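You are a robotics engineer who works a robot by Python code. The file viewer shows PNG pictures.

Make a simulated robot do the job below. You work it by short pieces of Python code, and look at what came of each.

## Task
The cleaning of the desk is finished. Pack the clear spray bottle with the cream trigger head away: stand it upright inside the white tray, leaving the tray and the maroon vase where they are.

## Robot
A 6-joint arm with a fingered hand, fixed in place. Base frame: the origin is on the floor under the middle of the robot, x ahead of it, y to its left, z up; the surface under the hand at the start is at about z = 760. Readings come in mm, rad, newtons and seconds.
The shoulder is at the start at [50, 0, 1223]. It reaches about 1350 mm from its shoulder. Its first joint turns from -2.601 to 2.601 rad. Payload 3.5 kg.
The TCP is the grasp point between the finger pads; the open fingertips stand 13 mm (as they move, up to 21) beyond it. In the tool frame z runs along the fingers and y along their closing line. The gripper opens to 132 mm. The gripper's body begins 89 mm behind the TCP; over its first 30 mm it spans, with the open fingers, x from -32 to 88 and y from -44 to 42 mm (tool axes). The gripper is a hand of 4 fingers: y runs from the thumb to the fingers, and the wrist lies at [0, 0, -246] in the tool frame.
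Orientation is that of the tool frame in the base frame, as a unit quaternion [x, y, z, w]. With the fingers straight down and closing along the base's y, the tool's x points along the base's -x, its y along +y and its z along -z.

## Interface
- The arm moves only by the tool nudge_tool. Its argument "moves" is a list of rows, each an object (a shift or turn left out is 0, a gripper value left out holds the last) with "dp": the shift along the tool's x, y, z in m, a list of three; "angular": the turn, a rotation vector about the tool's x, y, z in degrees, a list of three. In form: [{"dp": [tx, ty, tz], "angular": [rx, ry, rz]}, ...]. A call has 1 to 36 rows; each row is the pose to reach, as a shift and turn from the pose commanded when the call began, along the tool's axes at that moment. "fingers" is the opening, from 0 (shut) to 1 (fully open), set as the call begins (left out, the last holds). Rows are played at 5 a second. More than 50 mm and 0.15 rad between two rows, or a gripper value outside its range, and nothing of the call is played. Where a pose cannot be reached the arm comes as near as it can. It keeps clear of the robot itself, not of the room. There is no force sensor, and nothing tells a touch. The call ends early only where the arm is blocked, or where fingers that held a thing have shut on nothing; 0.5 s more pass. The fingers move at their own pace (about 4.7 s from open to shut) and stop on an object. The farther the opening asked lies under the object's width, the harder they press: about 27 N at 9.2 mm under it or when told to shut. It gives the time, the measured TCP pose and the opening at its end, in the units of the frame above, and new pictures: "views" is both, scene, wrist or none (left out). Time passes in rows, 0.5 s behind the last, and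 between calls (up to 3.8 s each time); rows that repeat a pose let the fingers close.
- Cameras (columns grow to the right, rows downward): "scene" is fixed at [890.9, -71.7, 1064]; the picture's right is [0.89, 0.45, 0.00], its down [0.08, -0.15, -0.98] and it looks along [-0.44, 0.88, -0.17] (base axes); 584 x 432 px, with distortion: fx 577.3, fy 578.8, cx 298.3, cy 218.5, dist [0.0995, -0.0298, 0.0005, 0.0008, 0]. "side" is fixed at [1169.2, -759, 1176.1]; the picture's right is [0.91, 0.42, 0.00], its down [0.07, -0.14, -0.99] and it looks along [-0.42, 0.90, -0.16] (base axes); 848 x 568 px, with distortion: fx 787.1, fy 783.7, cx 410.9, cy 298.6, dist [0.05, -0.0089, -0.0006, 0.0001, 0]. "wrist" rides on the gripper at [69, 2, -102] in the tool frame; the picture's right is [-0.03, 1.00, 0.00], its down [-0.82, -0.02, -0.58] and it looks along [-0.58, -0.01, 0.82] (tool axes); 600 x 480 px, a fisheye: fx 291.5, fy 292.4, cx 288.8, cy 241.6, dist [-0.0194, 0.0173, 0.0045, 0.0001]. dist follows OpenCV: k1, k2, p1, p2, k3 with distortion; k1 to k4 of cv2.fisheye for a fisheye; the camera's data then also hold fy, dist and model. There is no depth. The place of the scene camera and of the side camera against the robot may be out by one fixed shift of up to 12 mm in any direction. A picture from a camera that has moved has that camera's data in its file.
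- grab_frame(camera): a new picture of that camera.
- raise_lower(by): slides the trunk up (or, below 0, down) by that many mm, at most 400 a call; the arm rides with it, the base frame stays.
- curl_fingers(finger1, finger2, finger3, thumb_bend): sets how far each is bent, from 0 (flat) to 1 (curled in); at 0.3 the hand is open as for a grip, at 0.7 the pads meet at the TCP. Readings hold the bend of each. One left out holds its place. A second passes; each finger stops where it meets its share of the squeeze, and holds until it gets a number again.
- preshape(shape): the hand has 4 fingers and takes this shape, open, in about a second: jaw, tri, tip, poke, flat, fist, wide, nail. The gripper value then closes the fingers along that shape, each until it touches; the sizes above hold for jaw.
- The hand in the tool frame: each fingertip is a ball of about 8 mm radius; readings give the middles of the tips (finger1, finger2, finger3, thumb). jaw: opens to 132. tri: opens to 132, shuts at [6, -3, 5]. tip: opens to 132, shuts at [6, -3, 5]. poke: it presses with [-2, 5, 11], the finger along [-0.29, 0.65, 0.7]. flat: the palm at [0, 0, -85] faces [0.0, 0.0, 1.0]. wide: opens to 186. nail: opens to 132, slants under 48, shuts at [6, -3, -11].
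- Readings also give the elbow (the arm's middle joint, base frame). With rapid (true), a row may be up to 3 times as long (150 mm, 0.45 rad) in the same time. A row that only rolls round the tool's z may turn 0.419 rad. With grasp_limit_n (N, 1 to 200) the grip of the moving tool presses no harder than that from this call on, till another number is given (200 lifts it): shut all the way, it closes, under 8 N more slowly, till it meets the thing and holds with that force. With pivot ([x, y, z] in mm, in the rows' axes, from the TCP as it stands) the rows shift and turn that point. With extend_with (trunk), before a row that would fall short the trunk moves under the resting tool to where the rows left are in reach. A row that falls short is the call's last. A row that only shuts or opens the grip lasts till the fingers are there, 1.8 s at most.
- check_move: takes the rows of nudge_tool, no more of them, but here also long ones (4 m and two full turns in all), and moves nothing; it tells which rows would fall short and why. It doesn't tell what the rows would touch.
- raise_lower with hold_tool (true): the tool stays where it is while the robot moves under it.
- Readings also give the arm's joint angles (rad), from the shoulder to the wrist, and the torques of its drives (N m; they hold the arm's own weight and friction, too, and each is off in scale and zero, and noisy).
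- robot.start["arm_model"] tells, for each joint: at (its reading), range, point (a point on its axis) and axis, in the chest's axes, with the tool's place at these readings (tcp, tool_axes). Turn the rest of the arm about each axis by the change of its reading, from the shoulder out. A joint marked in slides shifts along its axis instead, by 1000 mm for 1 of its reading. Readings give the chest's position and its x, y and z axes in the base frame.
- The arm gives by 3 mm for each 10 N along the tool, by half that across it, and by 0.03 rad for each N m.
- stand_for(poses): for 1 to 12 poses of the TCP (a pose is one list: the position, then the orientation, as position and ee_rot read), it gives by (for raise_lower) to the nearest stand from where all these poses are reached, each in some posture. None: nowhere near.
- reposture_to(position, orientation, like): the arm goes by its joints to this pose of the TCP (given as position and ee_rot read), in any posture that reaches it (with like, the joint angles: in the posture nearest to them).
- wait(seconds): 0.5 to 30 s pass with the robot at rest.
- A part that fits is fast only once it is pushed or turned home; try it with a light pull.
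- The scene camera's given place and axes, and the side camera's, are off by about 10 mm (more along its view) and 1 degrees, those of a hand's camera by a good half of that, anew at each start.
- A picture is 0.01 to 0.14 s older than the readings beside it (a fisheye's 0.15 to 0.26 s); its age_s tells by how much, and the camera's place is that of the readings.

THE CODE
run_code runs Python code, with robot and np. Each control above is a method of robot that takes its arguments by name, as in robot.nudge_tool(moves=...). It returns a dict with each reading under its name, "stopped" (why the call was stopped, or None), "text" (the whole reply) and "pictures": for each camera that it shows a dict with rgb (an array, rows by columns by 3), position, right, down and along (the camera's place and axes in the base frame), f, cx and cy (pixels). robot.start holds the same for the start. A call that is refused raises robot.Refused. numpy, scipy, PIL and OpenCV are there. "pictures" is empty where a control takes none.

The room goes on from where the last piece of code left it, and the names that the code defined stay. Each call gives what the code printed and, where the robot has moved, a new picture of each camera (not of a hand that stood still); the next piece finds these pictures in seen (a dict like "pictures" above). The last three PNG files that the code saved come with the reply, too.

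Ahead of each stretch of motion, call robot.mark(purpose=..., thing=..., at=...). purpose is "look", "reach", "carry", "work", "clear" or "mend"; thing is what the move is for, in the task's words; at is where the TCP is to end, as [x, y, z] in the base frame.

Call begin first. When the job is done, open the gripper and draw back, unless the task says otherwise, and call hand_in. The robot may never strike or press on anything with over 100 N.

Request:
begin()

```text
The code runs in /workdir/runs/start0.
t: 0.0
position: [447.5, 590.7, 976.6]
ee_rot: [0.0, 1.0, 0.0, 0.0]
grip_width: 131.7
shape: jaw
bend: [0.3, 0.3, 0.3, 0.3]
fingertips: [[17.5, 74.2, 5.3], [-17.5, 73.6, 4.4], [-17.9, -73.7, 4.4], [17.9, -74.3, 5.4]]
joint angles: [-0.979, 0.0, 0.117, 0.117, 0.0, -1.571, -0.592]
joint torques: [0.01, -0.09, 0.25, 0.19, 0.01, -0.04, 0.0]
elbow: [391.5, 509.6, 1222.1]
trunk travel left (down, up): [-888.0, 82.0]
chest position: [0.6, -0.4, 1222.9]
chest axes: [[1.0, 0.0, 0.0], [0.0, 1.0, 0.0], [0.0, 0.0, 1.0]]
at 0 s; pictures: scene, wrist, side
```

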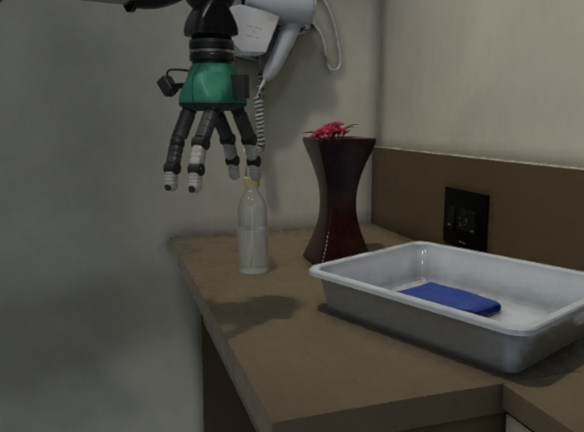

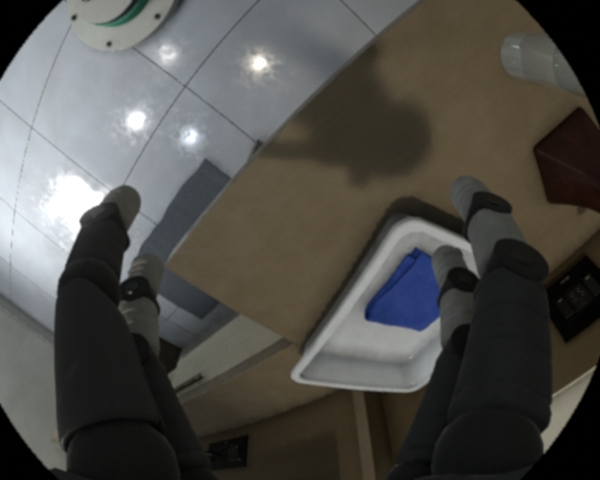

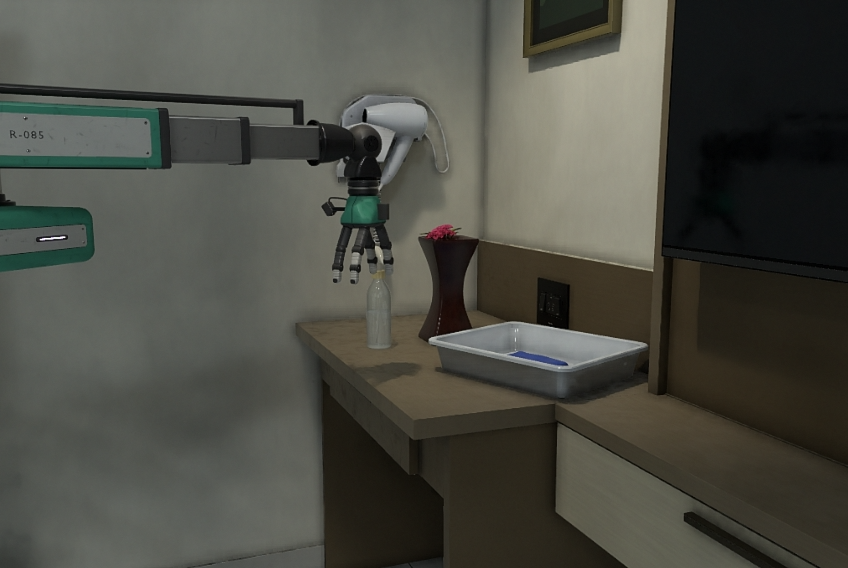

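```python
from PIL import Image
import cv2, json
S=robot.start
for k,v in S.items():
    if k not in('pictures','text'): print(k,v)
P={}
for c in ['scene','side','wrist']:
    p=S['pictures'][c]; P[c]=p
    print(c,{k:v for k,v in p.items() if k!='rgb'})
    Image.fromarray(p['rgb']).save(f'{c}0.png')
def crop(p,box,s,name,gain=1.0):
    im=Image.fromarray(np.clip(p['rgb']*gain,0,255).astype(np.uint8)).crop(box)
    im=im.resize((im.width*s,im.height*s),Image.BICUBIC); im.save(name)
crop(P['scene'],(200,110,400,290),5,'a.png',1.5)
crop(P['side'],(320,210,500,370),6,'b.png',1.5)
crop(P['wrist'],(400,0,600,240),4,'c.png',1.5)
```

```text
stopped None
t 0.0
position [447.5, 590.7, 976.6]
ee_rot [0.0, 1.0, 0.0, 0.0]
grip_width 131.7
shape jaw
bend [0.3, 0.3, 0.3, 0.3]
fingertips [[17.5, 74.2, 5.3], [-17.5, 73.6, 4.4], [-17.9, -73.7, 4.4], [17.9, -74.3, 5.4]]
joint angles [-0.979, 0.0, 0.117, 0.117, 0.0, -1.571, -0.592]
joint torques [0.01, -0.09, 0.25, 0.19, 0.01, -0.04, 0.0]
elbow [391.5, 509.6, 1222.1]
trunk travel left (down, up) [-888.0, 82.0]
chest position [0.6, -0.4, 1222.9]
chest axes [[1.0, 0.0, 0.0], [0.0, 1.0, 0.0], [0.0, 0.0, 1.0]]
arm_model {'at': [-0.97896, 0.00017, 0.11606, 0.11606, -0.00017, -1.5708, -0.59184], 'range': [[-2.56563, 2.56563], [0.0, 0.0], [0.0, 0.31416], [0.0, 0.31416], [-2.86234, 2.86234], [-2.00713, 2.00713], [-3.00197, 3.00197]], 'point': [[50.0, 0.0, -110.0], [50.0, 0.0, 0.0], [315.6, 395.1, 0.0], [391.5, 508.0, 0.0], [391.5, 508.0, 0.0], [447.3, 591.0, 0.0], [447.3, 591.0, -65.0]], 'axis': [[0.0, 0.0, -1.0], [0.0, 0.0, 0.0], [0.5579, 0.8299, 0.0], [0.5579, 0.8299, 0.0], [0.5579, 0.8299, 0.0], [0.8299, -0.5579, 0.0001], [0.0001, -0.0001, -1.0]], 'slides': [False, False, True, True, False, False, False], 'tcp': [447.3, 591.0, -246.3], 'tool_axes':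 [[-1.0, 0.0, -0.0001], [0.0001, 1.0, -0.0001], [0.0001, -0.0001, -1.0]]}
scene {'position': array([ 890.9,  -71.7, 1064. ]), 'right': array([0.8936, 0.4488, 0.    ]), 'down': array([ 0.0774, -0.1541, -0.985 ]), 'along': array([-0.4421,  0.8802, -0.1725]), 'f': 577.3, 'cx': 298.3, 'cy': 218.5, 'fy': 578.8, 'dist': array([ 0.0995, -0.0298,  0.0005,  0.0008,  0.    ]), 'model': 'radial', 'age_s': 0.107}
side {'position': array([1169.2, -759. , 1176.1]), 'right': array([0.9067, 0.4218, 0.    ]), 'down': array([ 0.0664, -0.1427, -0.9875]), 'along': array([-0.4166,  0.8954, -0.1574]), 'f': 787.1, 'cx': 410.9, 'cy': 298.6, 'fy': 783.7, 'dist': array([ 0.05  , -0.0089, -0.0006,  0.0001,  0.    ]), 'model': 'radial', 'age_s': 0.054}
wrist {'position': array([ 376.9,  591.7, 1078.3]), 'right': array([ 2.550e-02,  9.997e-01, -6.000e-04]), 'down': array([ 0.8161, -0.0204,  0.5776]), 'along': array([ 0.5773, -0.0152, -0.8164]), 'f': 291.5, 'cx': 288.8, 'cy': 241.6, 'fy': 292.4, 'dist': array([-0.0194,  0.0173,  0.0045,  0.0001]), 'model': 'fisheye', 'age_s': 0.192}
at 0 s; pictures: a.png, b.png, c.png
```

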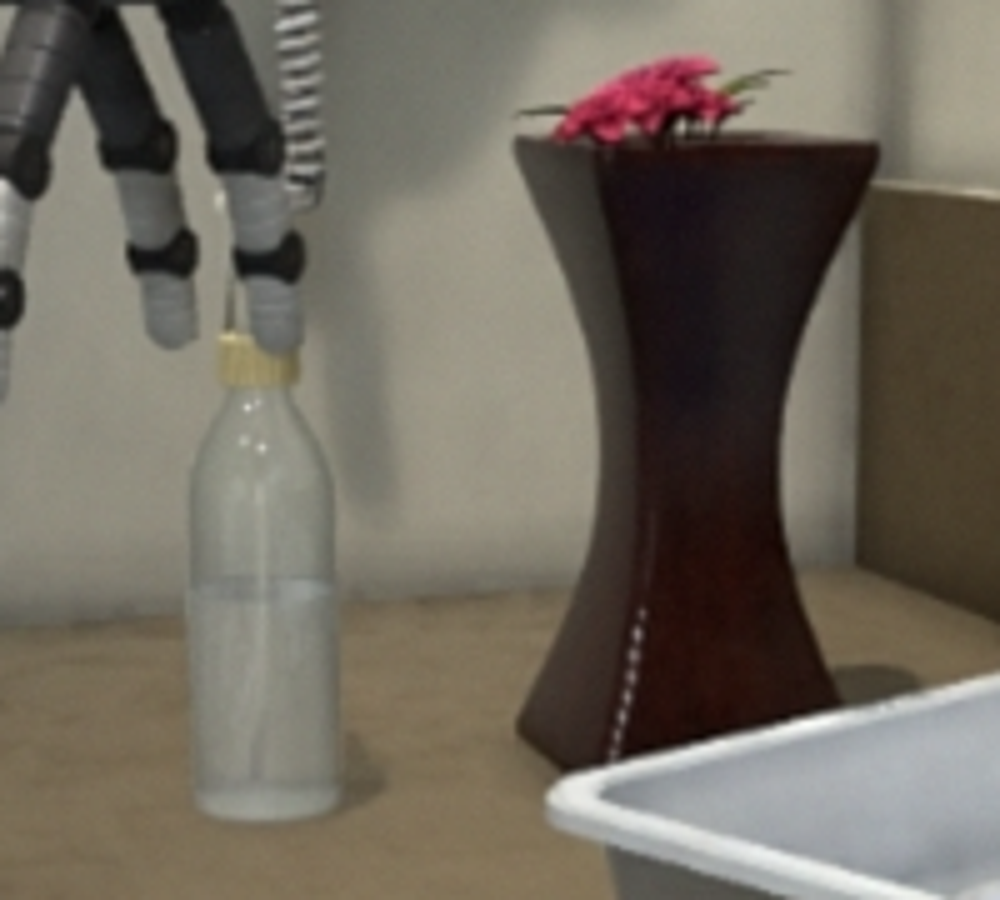

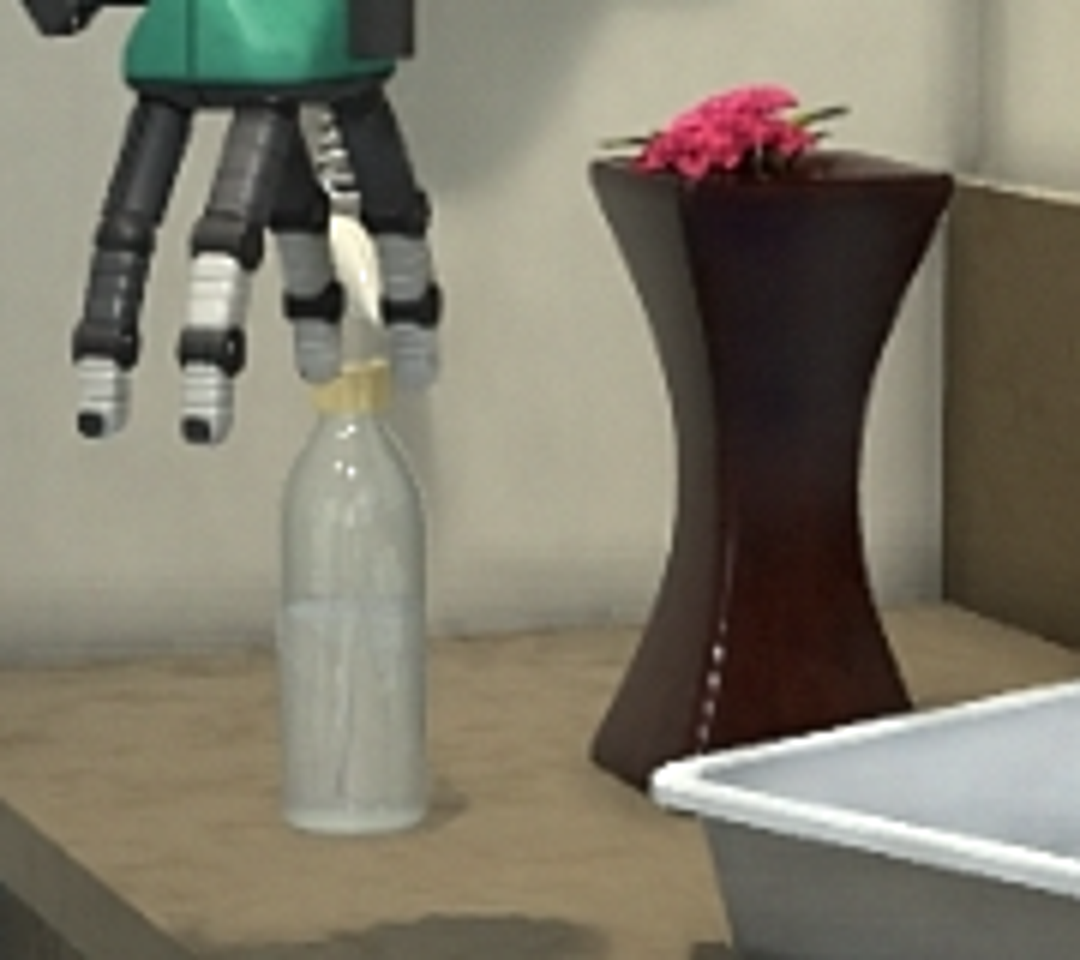

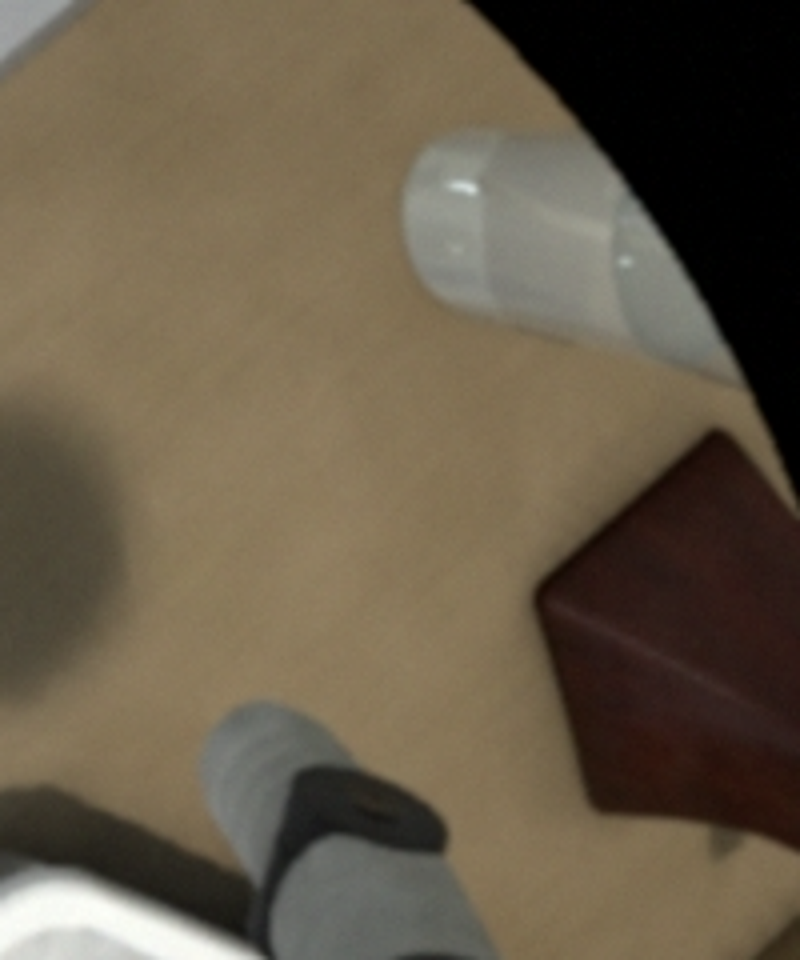

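```python
from scipy.spatial.transform import Rotation as Rot
def Kof(p): return np.array([[p['f'],0,p['cx']],[0,p['fy'],p['cy']],[0,0,1.]])
def Rof(p):
    R=np.array([p['right'],p['down'],p['along']]).T
    u,s,vt=np.linalg.svd(R); return u@vt
def ray(p,uv):
    pt=np.array([[uv]],float)
    if p['model']=='fisheye':
        x=(uv[0]-p['cx'])/p['f']; y=(uv[1]-p['cy'])/p['fy']; td=np.hypot(x,y); th=td; k=p['dist']
        for _ in range(30):
            th=th-(th*(1+k[0]*th**2+k[1]*th**4+k[2]*th**6+k[3]*th**8)-td)/(1+3*k[0]*th**2+5*k[1]*th**4+7*k[2]*th**6+9*k[3]*th**8)
        d=np.array([np.sin(th)*x/td,np.sin(th)*y/td,np.cos(th)])
    else:
        n=cv2.undistortPoints(pt,Kof(p),np.array(p['dist']))[0,0]; d=np.array([n[0],n[1],1.]); d/=np.linalg.norm(d)
    return np.array(p['position'],float),Rof(p)@d
def proj(p,X):
    X=np.atleast_2d(np.array(X,float)); c=(X-p['position'])@Rof(p)
    if p['model']=='fisheye':
        r=np.hypot(c[:,0],c[:,1]); th=np.arctan2(r,c[:,2]); k=p['dist']
        td=th*(1+k[0]*th**2+k[1]*th**4+k[2]*th**6+k[3]*th**8)
        return np.c_[p['cx']+p['f']*td*c[:,0]/r,p['cy']+p['fy']*td*c[:,1]/r]
    return cv2.projectPoints(c,np.zeros(3),np.zeros(3),Kof(p),np.array(p['dist']))[0][:,0]
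def onz(p,uv,z):
    o,d=ray(p,uv); return o+d*(z-o[2])/d[2]
def tri(obs):
    A=np.zeros((3,3));b=np.zeros(3)
    for p,uv in obs:
        o,d=ray(p,uv); M=np.eye(3)-np.outer(d,d); A+=M; b+=M@o
    X=np.linalg.solve(A,b)
    return X,[np.round(proj(p,X)[0]-uv,1) for p,uv in obs]
np.set_printoptions(precision=1,suppress=True)
R0=Rot.from_quat(S['ee_rot']).as_matrix()
tips=np.array(S['fingertips'])@R0.T+S['position']
for c in P: print(c,proj(P[c],tips))
crop(P['scene'],(290,220,584,400),4,'a.png',1.3)
crop(P['side'],(400,300,670,450),4,'b.png',1.3)
crop(P['wrist'],(270,180,510,420),4,'c.png',1.1)
```

```text
scene [[244.2 179.9]
 [264.2 180.4]
 [205.3 191.8]
 [181.8 191. ]]
side [[377.  274.3]
 [392.1 274.8]
 [357.3 283.9]
 [340.5 283.4]]
wrist [[452.5 197.7]
 [434.5 259.4]
 [149.6 265.7]
 [128.4 203.9]]
at 0 s; pictures: a.png, b.png, c.png
```

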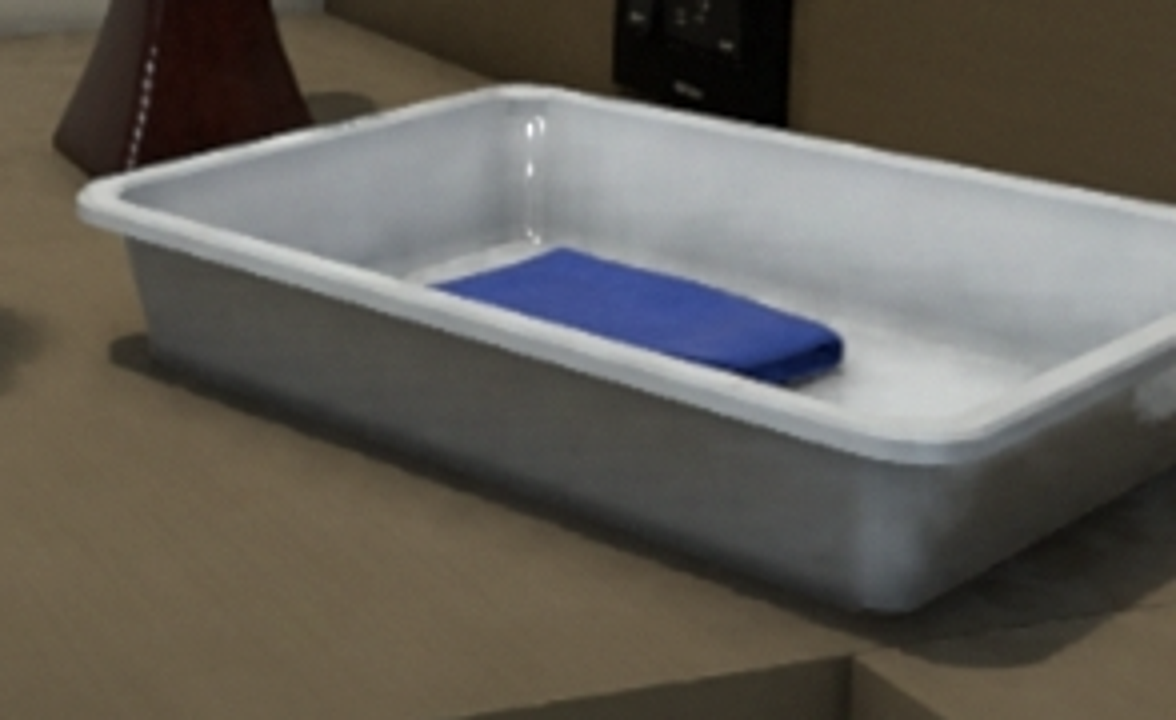

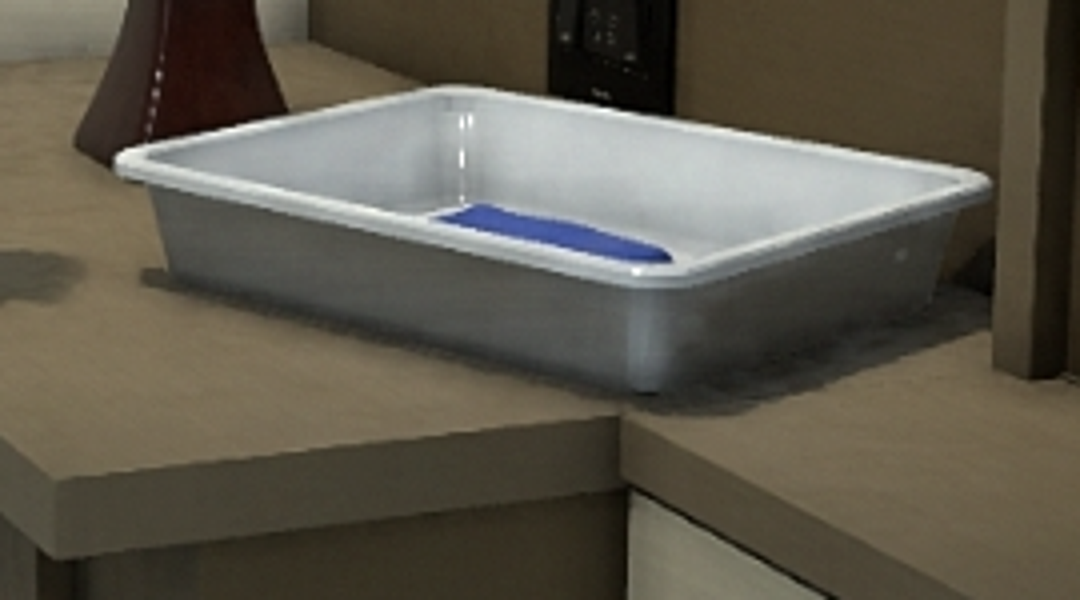

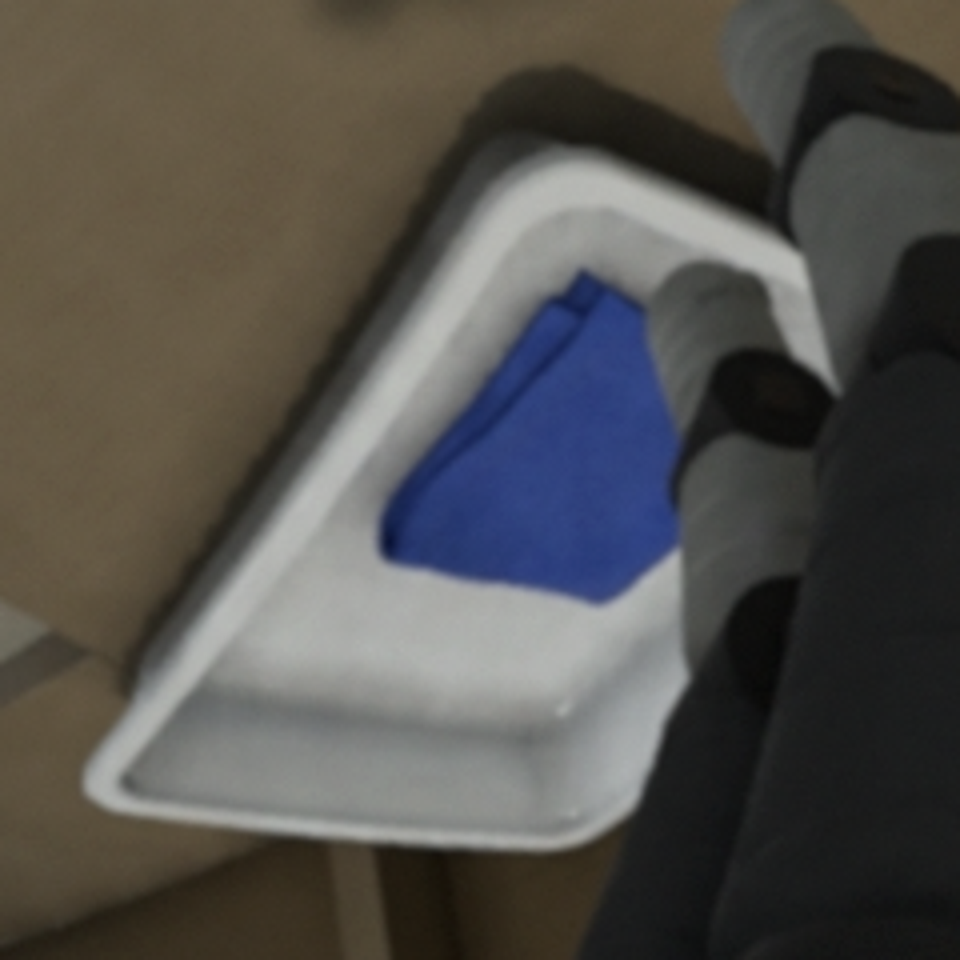

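```python
crop(P['scene'],(150,130,290,270),7,'a.png',1.5)
crop(P['side'],(280,230,420,370),7,'b.png',1.5)
crop(P['wrist'],(60,130,330,400),4,'c.png',1.2)
```

```text
at 0 s; pictures: a.png, b.png, c.png
```

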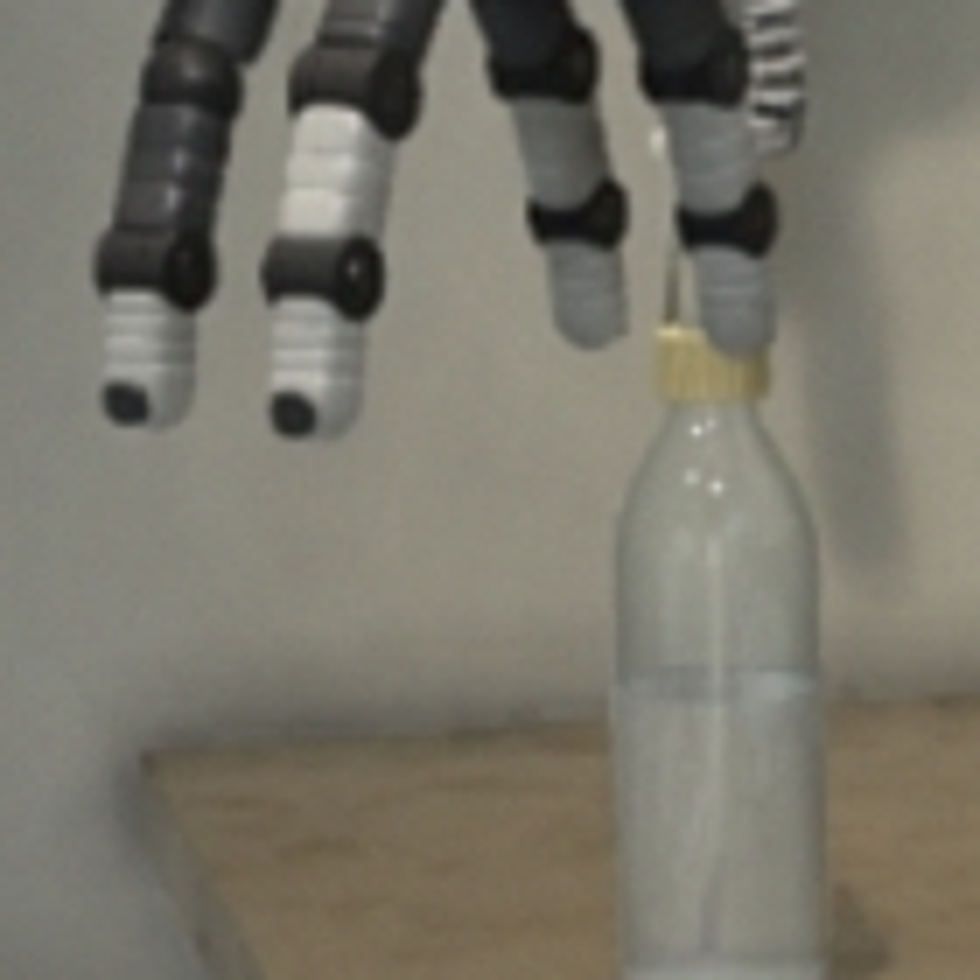

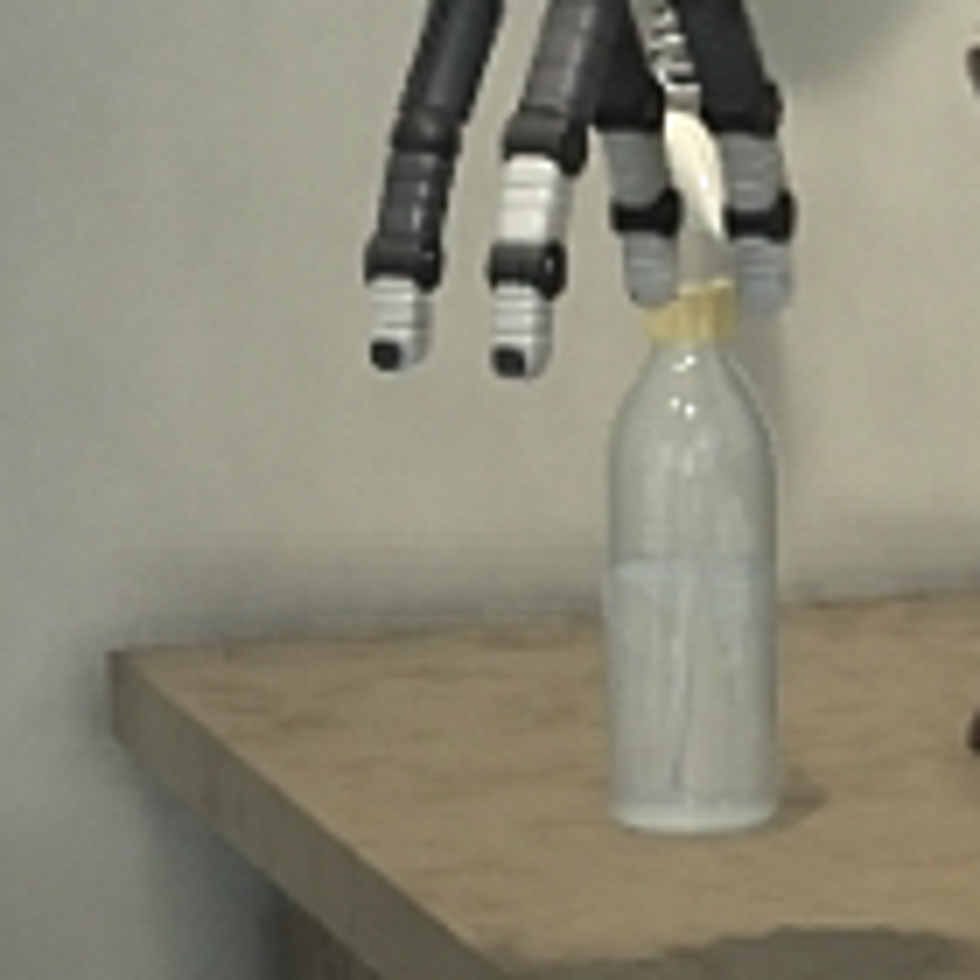

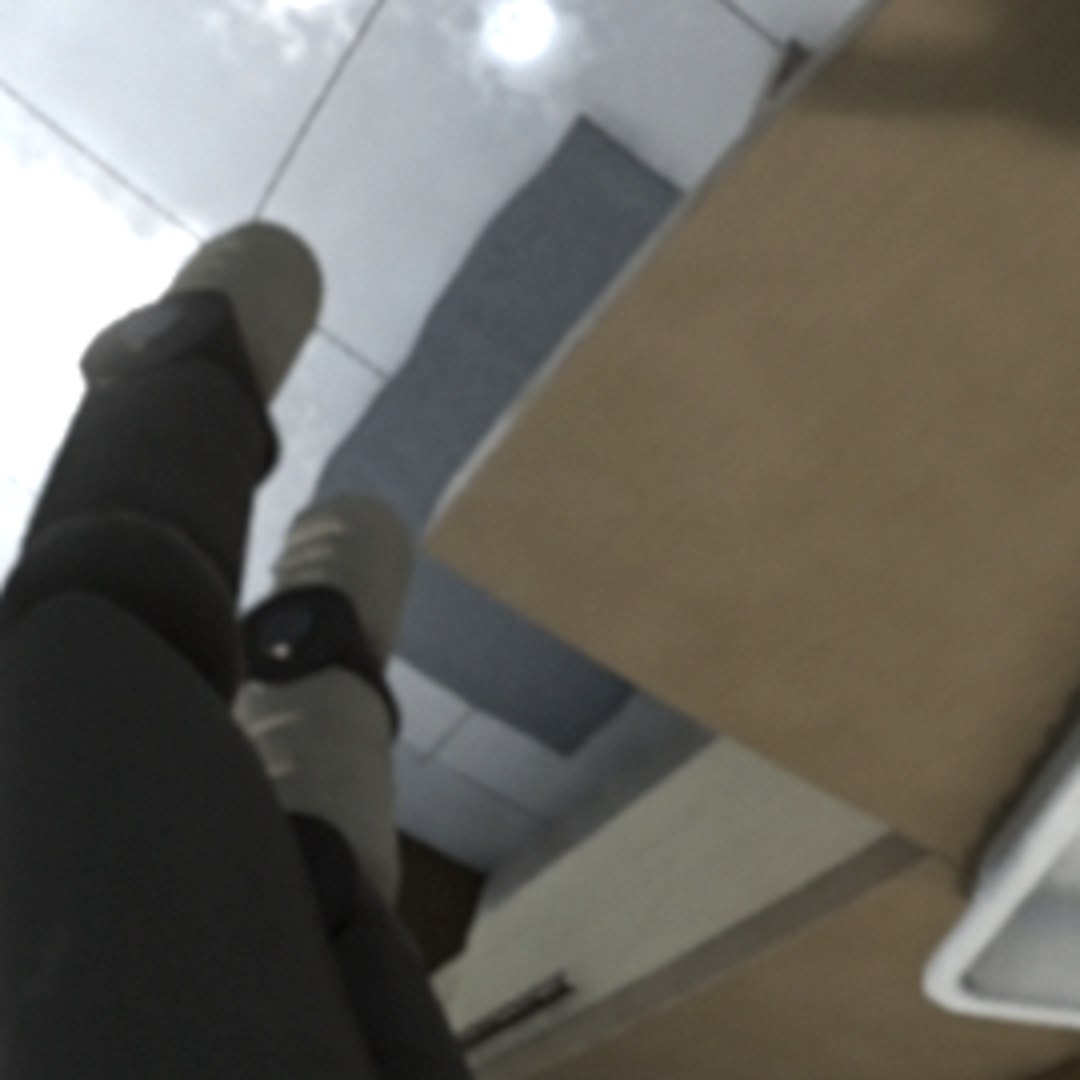

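```python
from scipy.optimize import least_squares
def cp(o,s,x,y): return np.array([o[0]+(x+.5)/s-.5,o[1]+(y+.5)/s-.5])
tipobs={'scene':[cp((150,130),7,*a) for a in[(591,312),(738,318),(316,394),(148,386)]],
'side':[cp((280,230),7,*a) for a in[(652,280),(762,287),(521,350),(399,343)]],
'wrist':[cp((400,0),4,265,765),cp((270,180),4,705,320),cp((60,130),4,358,550),cp((60,130),4,262,283)]}
pts={'A':({'side':cp((400,300),4,56,481),'wrist':cp((60,130),4,425,543),'scene':np.array([273,423.5])},760),
'B':({'scene':cp((290,220),4,853,655),'side':cp((400,300),4,620,416),'wrist':cp((60,130),4,928,852)},760),
'C':({'scene':cp((150,130),7,145,757),'side':cp((280,230),7,110,653)},760),
'D':({'scene':cp((200,110),5,517,732),'side':cp((320,210),6,591,757),'wrist':cp((400,0),4,718,430)},762),
'cloth':({'scene':cp((290,220),4,835,332),'wrist':cp((270,180),4,600,602)},None),
'vtl':({'scene':cp((200,110),5,515,140),'side':cp((320,210),6,590,165)},None),
'vtr':({'scene':cp((200,110),5,879,145),'side':cp((320,210),6,952,178)},None),
}
cams=['scene','side','wrist']
def adj(p,x):
    q=dict(p); R=Rof(p)@Rot.from_rotvec(x[3:6]).as_matrix()
    q['position']=np.array(p['position'])+Rof(p)@x[:3]; q['right'],q['down'],q['along']=R.T; return q
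names=list(pts)
X0=[]
for n in names:
    o,z=pts[n]; c=list(o)[0]
    X0.append(onz(P[c],o[c],z) if z else (tri([(P[c],o[c]) for c in o])[0] if n=='cloth' else np.array([450,1050,1020.])))
def res(x):
    Q={c:adj(P[c],x[6*i:6*i+6]) for i,c in enumerate(cams)}
    r=[]
    for i,c in enumerate(cams):
        s=.55 if c=='wrist' else 1
        r+=list(x[6*i:6*i+3]/(np.array([9,9,13])*s)); r+=list(x[6*i+3:6*i+6]/(0.014*s))
        r+=list(((proj(Q[c],tips)-np.array(tipobs[c]))/(2 if c=='wrist' else .7)).ravel())
    dz=x[18]; r.append(dz/4)
    for j,n in enumerate(names):
        X=x[19+3*j:22+3*j]; o,z=pts[n]
        for c in o: r+=list((proj(Q[c],X)[0]-o[c])/(2 if n=='cloth' else .8))
        if z: r.append((X[2]-z-dz)/1)
    return np.array(r)
sol=least_squares(res,np.r_[np.zeros(19),np.ravel(X0)],x_scale='jac')
x=sol.x; print(sol.cost,np.abs(sol.fun).max(),'dz',x[18])
CAL={c:x[6*i:6*i+6] for i,c in enumerate(cams)}
for c in cams: print(c,CAL[c][:3],np.degrees(CAL[c][3:]))
for j,n in enumerate(names): print(n,x[19+3*j:22+3*j])
Q={c:adj(P[c],CAL[c]) for c in cams}
ZT=760+x[18]
print('bottle front bottom',onz(Q['scene'],cp((200,110),5,268,822),ZT),onz(Q['side'],cp((320,210),6,355,835),ZT),onz(Q['wrist'],cp((400,0),4,403,212),ZT))
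print('bottle sides wrist',onz(Q['wrist'],cp((400,0),4,480,128),ZT+5),onz(Q['wrist'],cp((400,0),4,470,312),ZT+5))
print('bottle sides scene',onz(Q['scene'],cp((200,110),5,193,795),ZT+5),onz(Q['scene'],cp((200,110),5,343,795),ZT+5))
print('vase',[onz(Q['wrist'],cp((400,0),4,*a),ZT) for a in[(718,430),(535,597),(592,808)]])
print('tray rim left',tri([(Q['scene'],cp((290,220),4,95,195)),(Q['side'],cp((400,300),4,128,158)),(Q['wrist'],cp((270,180),4,560,175))]))
print('tray rim near',tri([(Q['scene'],cp((290,220),4,930,432)),(Q['side'],cp((400,300),4,650,270)),(Q['wrist'],cp((270,180),4,105,790))]))
print('tray rim right',tri([(Q['side'],cp((400,300),4,980,178)),(Q['wrist'],cp((270,180),4,570,838))]))
crop(P['scene'],(230,380,330,432),8,'a.png',1.8)
```

```text
7.556198212689828 1.266212109685938 dz -0.14676862746687794
scene [10.2  4.5 -1.7] [-0.3  0.3  0.4]
side [-5.3  5.6  8.2] [-0.1  0.4  0.3]
wrist [-2.4  0.6  7. ] [-0.1 -0.2  0.2]
A [641.5 394.9 759.4]
B [831.6 580.9 760.3]
C [  -8.2 1047.3  759.8]
D [ 376.5 1009.2  761.9]
cloth [795.1 814.8 778.1]
vtl [ 384.  994. 1012.]
vtr [ 540.   989.8 1011.9]
bottle front bottom [348.3 848.7 759.9] [347.5 848.8 759.9] [340.3 837.9 759.9]
bottle sides wrist [307.6 861.3 764.9] [365.3 866.  764.9]
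bottle sides scene [311.2 854.4 764.9] [364.3 878.7 764.9]
vase [array([ 376.6, 1012.1,  759.9]), array([454.8, 929.3, 759.9]), array([ 536.5, 1004.3,  759.9])]
tray rim left (array([538.2, 712.9, 825.6]), [array([0.1, 0.2]), array([-0.5,  0.2]), array([0.5, 1. ])])
tray rim near (array([845.2, 586.6, 826.5]), [array([-2.7, -0.4]), array([1.6, 0.2]), array([-0.2,  0.1])])
tray rim right (array([946.7, 833.6, 826.8]), [array([-0.1,  0.2]), array([0.1, 0.2])])
at 0 s; pictures: a.png
```

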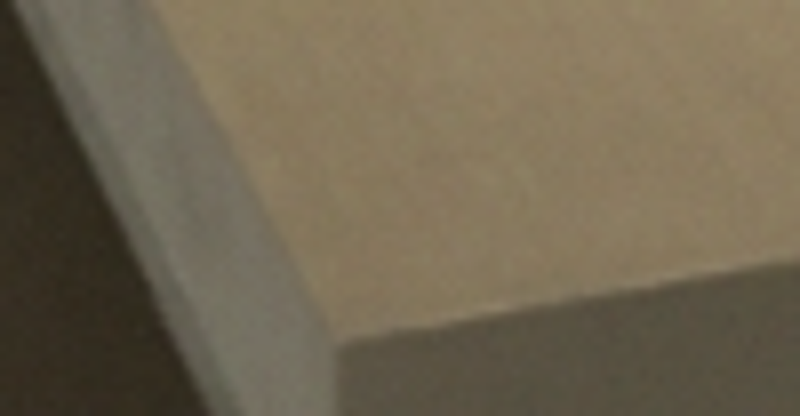

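```python
def ortho(p,z,xr,yr,s,name,gain=1.2,marks=()):
    xs=np.arange(xr[0],xr[1],1/s); ys=np.arange(yr[1],yr[0],-1/s)
    gx,gy=np.meshgrid(xs,ys); uv=proj(p,np.c_[gx.ravel(),gy.ravel(),np.full(gx.size,z)]).astype(np.float32)
    im=cv2.remap(np.clip(p['rgb']*gain,0,255).astype(np.uint8),uv[:,0].reshape(gx.shape),uv[:,1].reshape(gx.shape),cv2.INTER_CUBIC)
    for X in range(int(np.ceil(xr[0]/50)*50),xr[1],50):
        u=int((X-xr[0])*s); cv2.line(im,(u,0),(u,im.shape[0]),(0,160,0),1); cv2.putText(im,str(X),(u+2,12),0,.4,(255,255,0))
    for Y in range(int(np.ceil(yr[0]/50)*50),yr[1],50):
        v=int((yr[1]-Y)*s); cv2.line(im,(0,v),(im.shape[1],v),(0,160,0),1); cv2.putText(im,str(Y),(2,v-2),0,.4,(255,255,0))
    for X,Y,r in marks: cv2.circle(im,(int((X-xr[0])*s),int((yr[1]-Y)*s)),int(r*s),(255,0,0),1)
    Image.fromarray(im).save(name)
ortho(Q['wrist'],765,(250,1100),(500,1100),1.3,'a.png',marks=[(337,866,29)])
ortho(Q['scene'],775,(250,1100),(500,1100),1.3,'b.png',marks=[(337,866,29)])
def atxy(p,uv,xy):
    o,d=ray(p,uv); t=(np.array(xy)-o[:2])@d[:2]/(d[:2]@d[:2]); return o+t*d
B=(337,866)
for n,a in dict(collar_top=(258,335),collar_bot=(258,387),cl=(218,360),cr=(299,360),shoulder=(262,490),l=(188,590),r=(338,590),l2=(190,760),r2=(343,760)).items(): print('scene',n,atxy(Q['scene'],cp((200,110),5,*a),B))
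for n,a in dict(top=(345,213),collar_top=(350,362),collar_bot=(350,412),shoulder=(352,510),l=(280,605),r=(427,605)).items(): print('side',n,atxy(Q['side'],cp((320,210),6,*a),B))
print('post',onz(Q['side'],cp((400,300),4,992,370),ZT),onz(Q['side'],cp((400,300),4,1025,380),ZT),onz(Q['side'],cp((400,300),4,1065,376),ZT))
print('room corner',onz(Q['side'],cp((400,300),4,308,40),ZT))
print('tray back',onz(Q['side'],cp((400,300),4,450,88),826),onz(Q['scene'],cp((290,220),4,525,88),826))
print('cloth',[onz(Q['wrist'],cp((270,180),4,*a),772) for a in[(585,270),(383,555),(600,603)]],onz(Q['scene'],cp((290,220),4,560,248),775))
crop(P['side'],(0,60,480,300),2,'c.png',1.4)
```

```text
scene collar_top [337.7 866.4 943.8]
scene collar_bot [337.4 866.2 924.1]
scene cl [324.8 858.4 934.6]
scene cr [350.9 874.1 934.2]
scene shoulder [337.9 866.6 884.7]
scene l [313.5 851.  846.7]
scene r [362.6 880.5 845.4]
scene l2 [312.7 850.5 779.9]
scene r2 [363.3 880.9 778.2]
side top [ 337.3  866.1 1001.7]
side collar_top [338.5 866.7 943.6]
side collar_bot [338.3 866.6 924. ]
side shoulder [338.6 866.8 885.3]
side l [313.4 853.6 848. ]
side r [364.6 879.4 847.4]
post [970.6 724.7 759.9] [986.7 713.8 759.9] [1002.4  728.1  759.9]
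room corner [ 378.2 1437.4  759.9]
tray back [633.9 964.6 826. ] [638.5 967.4 826. ]
cloth [array([609.2, 756.7, 772. ]), array([753.6, 704.1, 772. ]), array([803.5, 819.1, 772. ])] [674.9 890.6 775. ]
at 0 s; pictures: a.png, b.png, c.png
```

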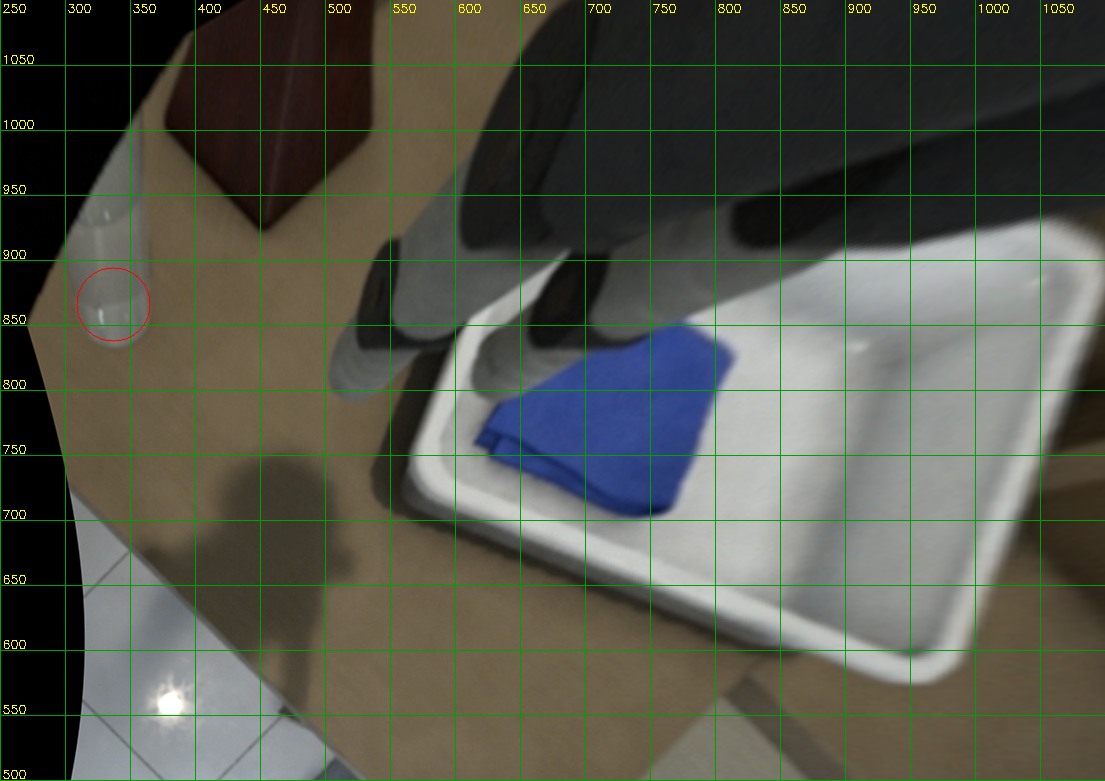

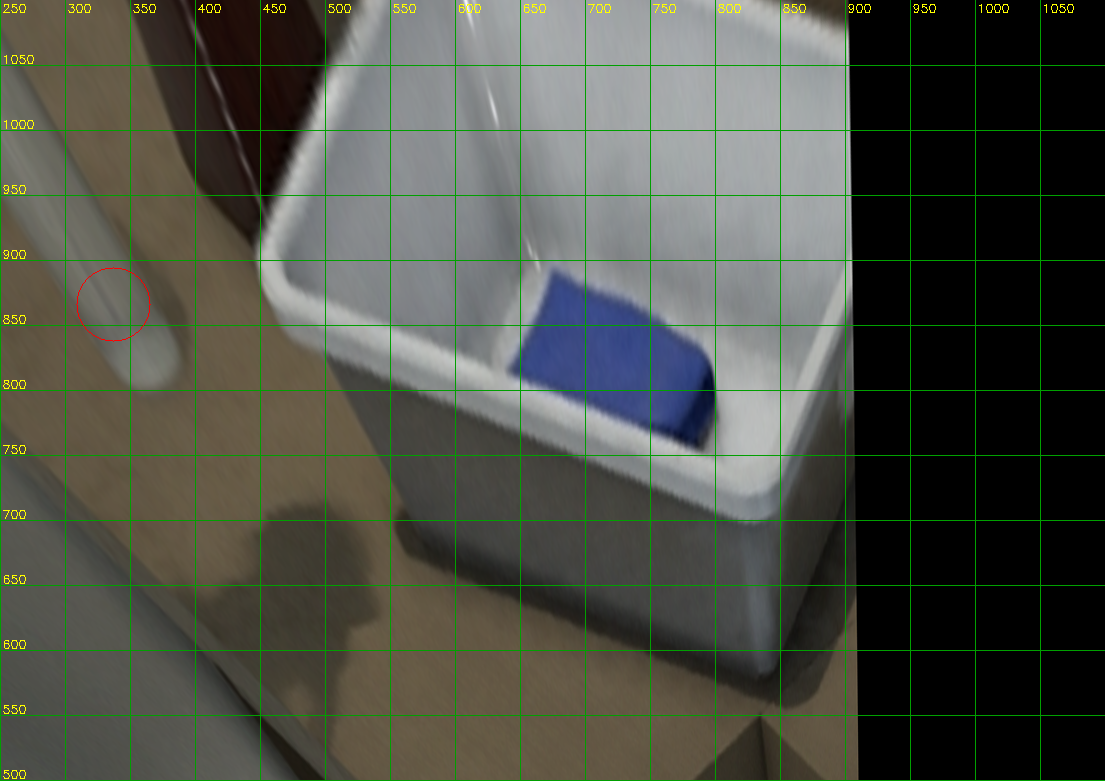

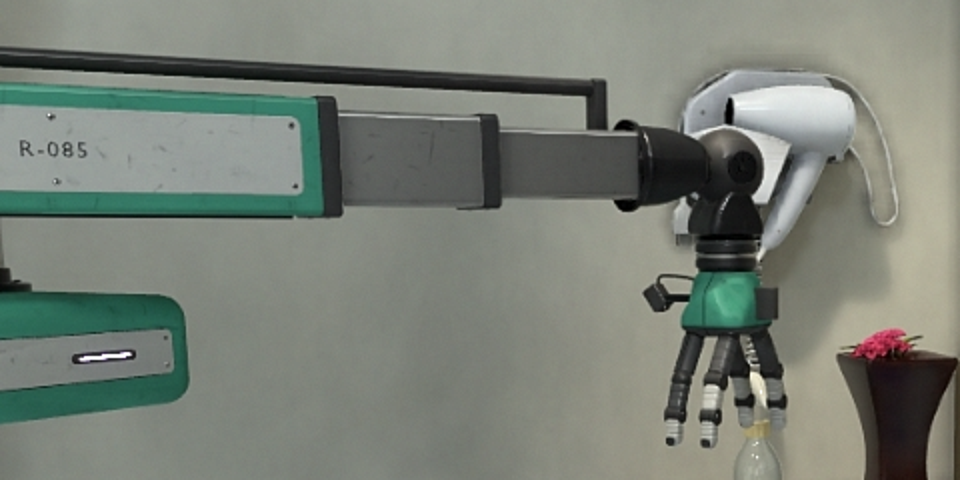

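```python
from scipy.spatial.transform import Slerp
SH=np.array([50.,0])
def toolR(az,pitch,roll=0):
    a,p=np.radians([az,pitch])
    z=np.array([np.cos(a)*np.cos(p),np.sin(a)*np.cos(p),-np.sin(p)])
    xx=np.array([np.cos(a)*np.sin(p),np.sin(a)*np.sin(p),np.cos(p)])
    return np.c_[xx,np.cross(z,xx),z]@Rot.from_euler('z',roll,degrees=True).as_matrix()
def azof(X): return np.degrees(np.arctan2(X[1]-SH[1],X[0]-SH[0]))
def cyl(az,r,z): return np.array([SH[0]+r*np.cos(np.radians(az)),SH[1]+r*np.sin(np.radians(az)),z])
cmd=[np.array(S['position'],float),R0.copy()]
def rows(poses,base=None):
    p0,Rr=base or cmd
    return [{'dp':[float(v) for v in Rr.T@(p-p0)/1000],'angular':[float(v) for v in np.degrees(Rot.from_matrix(Rr.T@R).as_rotvec())]} for p,R in poses]
def steps(poses):
    L=[tuple(cmd)]+list(poses)
    return max(np.linalg.norm(a[0]-b[0]) for a,b in zip(L,L[1:])),max(Rot.from_matrix(a[1].T@b[1]).magnitude() for a,b in zip(L,L[1:]))
B=np.array([338.,865.]); azB=azof(B); rB=np.linalg.norm(B-SH)
az0=azof(cmd[0]); r0=np.linalg.norm(cmd[0][:2]-SH)
roll0=-(180-az0)
print(np.round(toolR(az0,90,roll0),2),azB,rB)
def ease(n,a=.2):
    t=(np.arange(n)+.5)/n; v=np.minimum(1,np.minimum(t,1-t)/a); return np.cumsum(v)/v.sum()
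PIT=25
G=np.array([*B,858.]); RG=toolR(azB,PIT); PRE=G-RG[:,2]*115
rP=np.linalg.norm(PRE[:2]-SH)
path=[(cyl(az0+(azB-az0)*s,r0+(rP-r0)*s,cmd[0][2]+(PRE[2]-cmd[0][2])*s),toolR(az0+(azB-az0)*s,90+(PIT-90)*s,roll0*(1-s))) for s in ease(22)]
print(PRE,steps(path))
print(robot.check_move(moves=rows(path))['text'])
PL=np.array([835,735,861.]); RL=toolR(azof(PL),PIT)
print(robot.stand_for(poses=[list(map(float,[*p,*Rot.from_matrix(R).as_quat()])) for p,R in [(PRE,RG),(G,RG),(G+[0,0,110],RG),(PL,RL)]])['text'])
```

```text
[[-1. -0.  0.]
 [-0.  1.  0.]
 [-0.  0. -1.]] 71.58492484243189 911.6847042700673
[305.1 766.1 906.6] (np.float64(13.934166186681743), 0.13163963099744572)
would fall short: row 3, 4, 5, 6, 7, 8, 9, 10, 11, 12, 13, 14, 15, 16, 17, 18, 19, 20, 21, 22 (row 3: the arm can't take that pose from this posture; short by 8.0 mm and 0.07 rad; no clear posture reaches the last pose from here; with extend_with the robot looks for a place from which the rows are in reach)
fingertips at the last pose, as now bent (base frame): [[379.0, 755.0, 920.0], [374.0, 740.0, 888.0], [234.0, 787.0, 888.0], [239.0, 801.0, 920.0]]
by: None
at 0 s; pictures: scene, wrist, side
```

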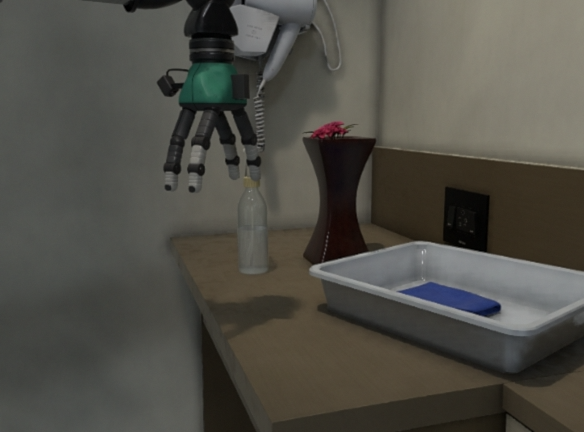

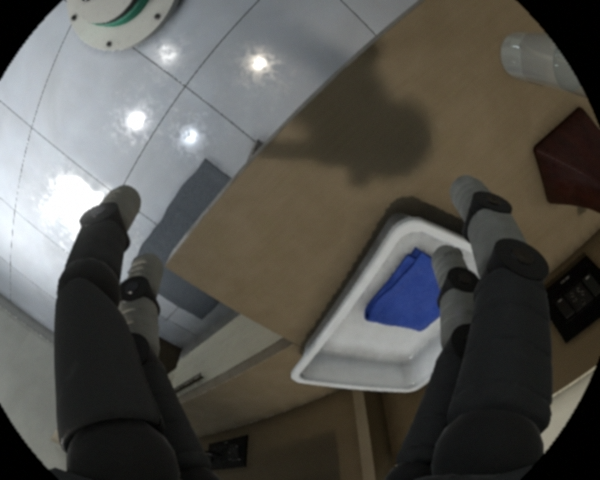

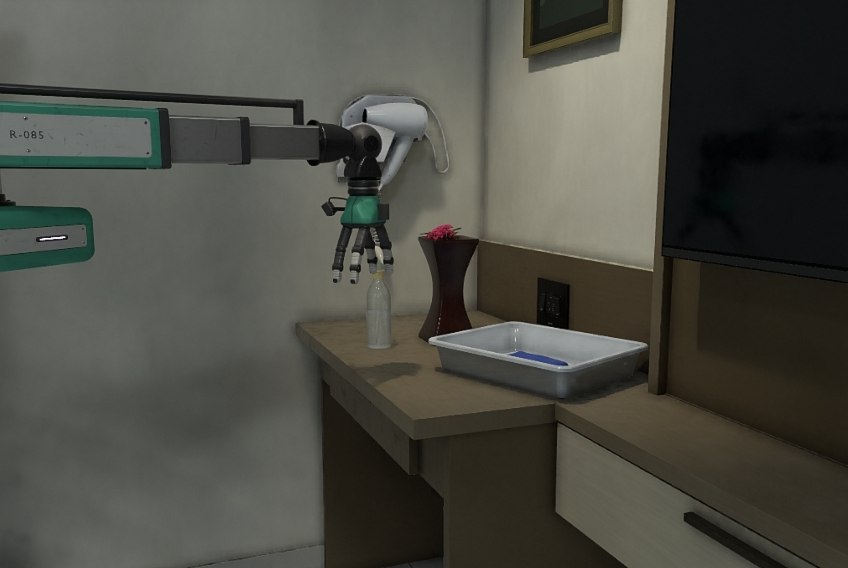

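```python
for d in [.005,.02,.05,.15,-.03]:
    print(d,robot.check_move(moves=[{'dp':[0,0,d]}])['text'].split('\n')[0])
LW=246.3
def fromwrist(az,rw,zw,pitch,roll=0):
    R=toolR(az,pitch,roll); return cyl(az,rw,zw)+R[:,2]*LW,R
zw0=cmd[0][2]+LW
rwP=rP-LW*np.cos(np.radians(PIT))
path=[fromwrist(az0+(azB-az0)*s,r0+(rwP-r0)*s,zw0,90+(PIT-90)*s,roll0*(1-s)) for s in ease(22)]
print(steps(path),path[-1][0]); print(robot.check_move(moves=rows(path))['text'])
for p,R in [(PRE,RG),(G,RG),(G+[0,0,110],RG),(PL,RL)]:
    print(robot.stand_for(poses=[list(map(float,[*p,*Rot.from_matrix(R).as_quat()]))])['text'])
```

```text
0.005 would fall short: row 1 (row 1: the arm can't take that pose from this posture; short by 5.0 mm and 0.0 rad; no clear posture reaches the last pose from here; with extend_with the robot looks for a place from which the rows are in reach)
0.02 would fall short: row 1 (row 1: the arm can't take that pose from this posture; short by 20.0 mm and 0.0 rad; no clear posture reaches the last pose from here; with extend_with the robot looks for a place from which the rows are in reach)
0.05 would fall short: row 1 (row 1: the arm can't take that pose from this posture; short by 49.0 mm and 0.0 rad; the last pose is in reach with the trunk moved by -50.0 mm; with extend_with the robot looks for a place from which the rows are in reach)
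0.15 would fall short: row 1 (row 1: the arm can't take that pose from this posture; short by 149.0 mm and 0.0 rad; the last pose is in reach with the trunk moved by -150.0 mm; with extend_with the robot looks for a place from which the rows are in reach)
-0.03 would fall short: row 1 (row 1: the arm can't take that pose from this posture; short by 30.0 mm and 0.0 rad; no clear posture reaches the last pose from here; with extend_with the robot looks for a place from which the rows are in reach)
(np.float64(18.164798340245007), 0.13163963099744572) [ 305.1  766.1 1118.8]
every row is in reach
fingertips at the last pose, as now bent (base frame): [[379.0, 755.0, 1133.0], [374.0, 740.0, 1100.0], [234.0, 787.0, 1100.0], [239.0, 801.0, 1133.0]]
by: None
by: None
by: None
by: None
at 0 s; pictures: scene, wrist, side
```

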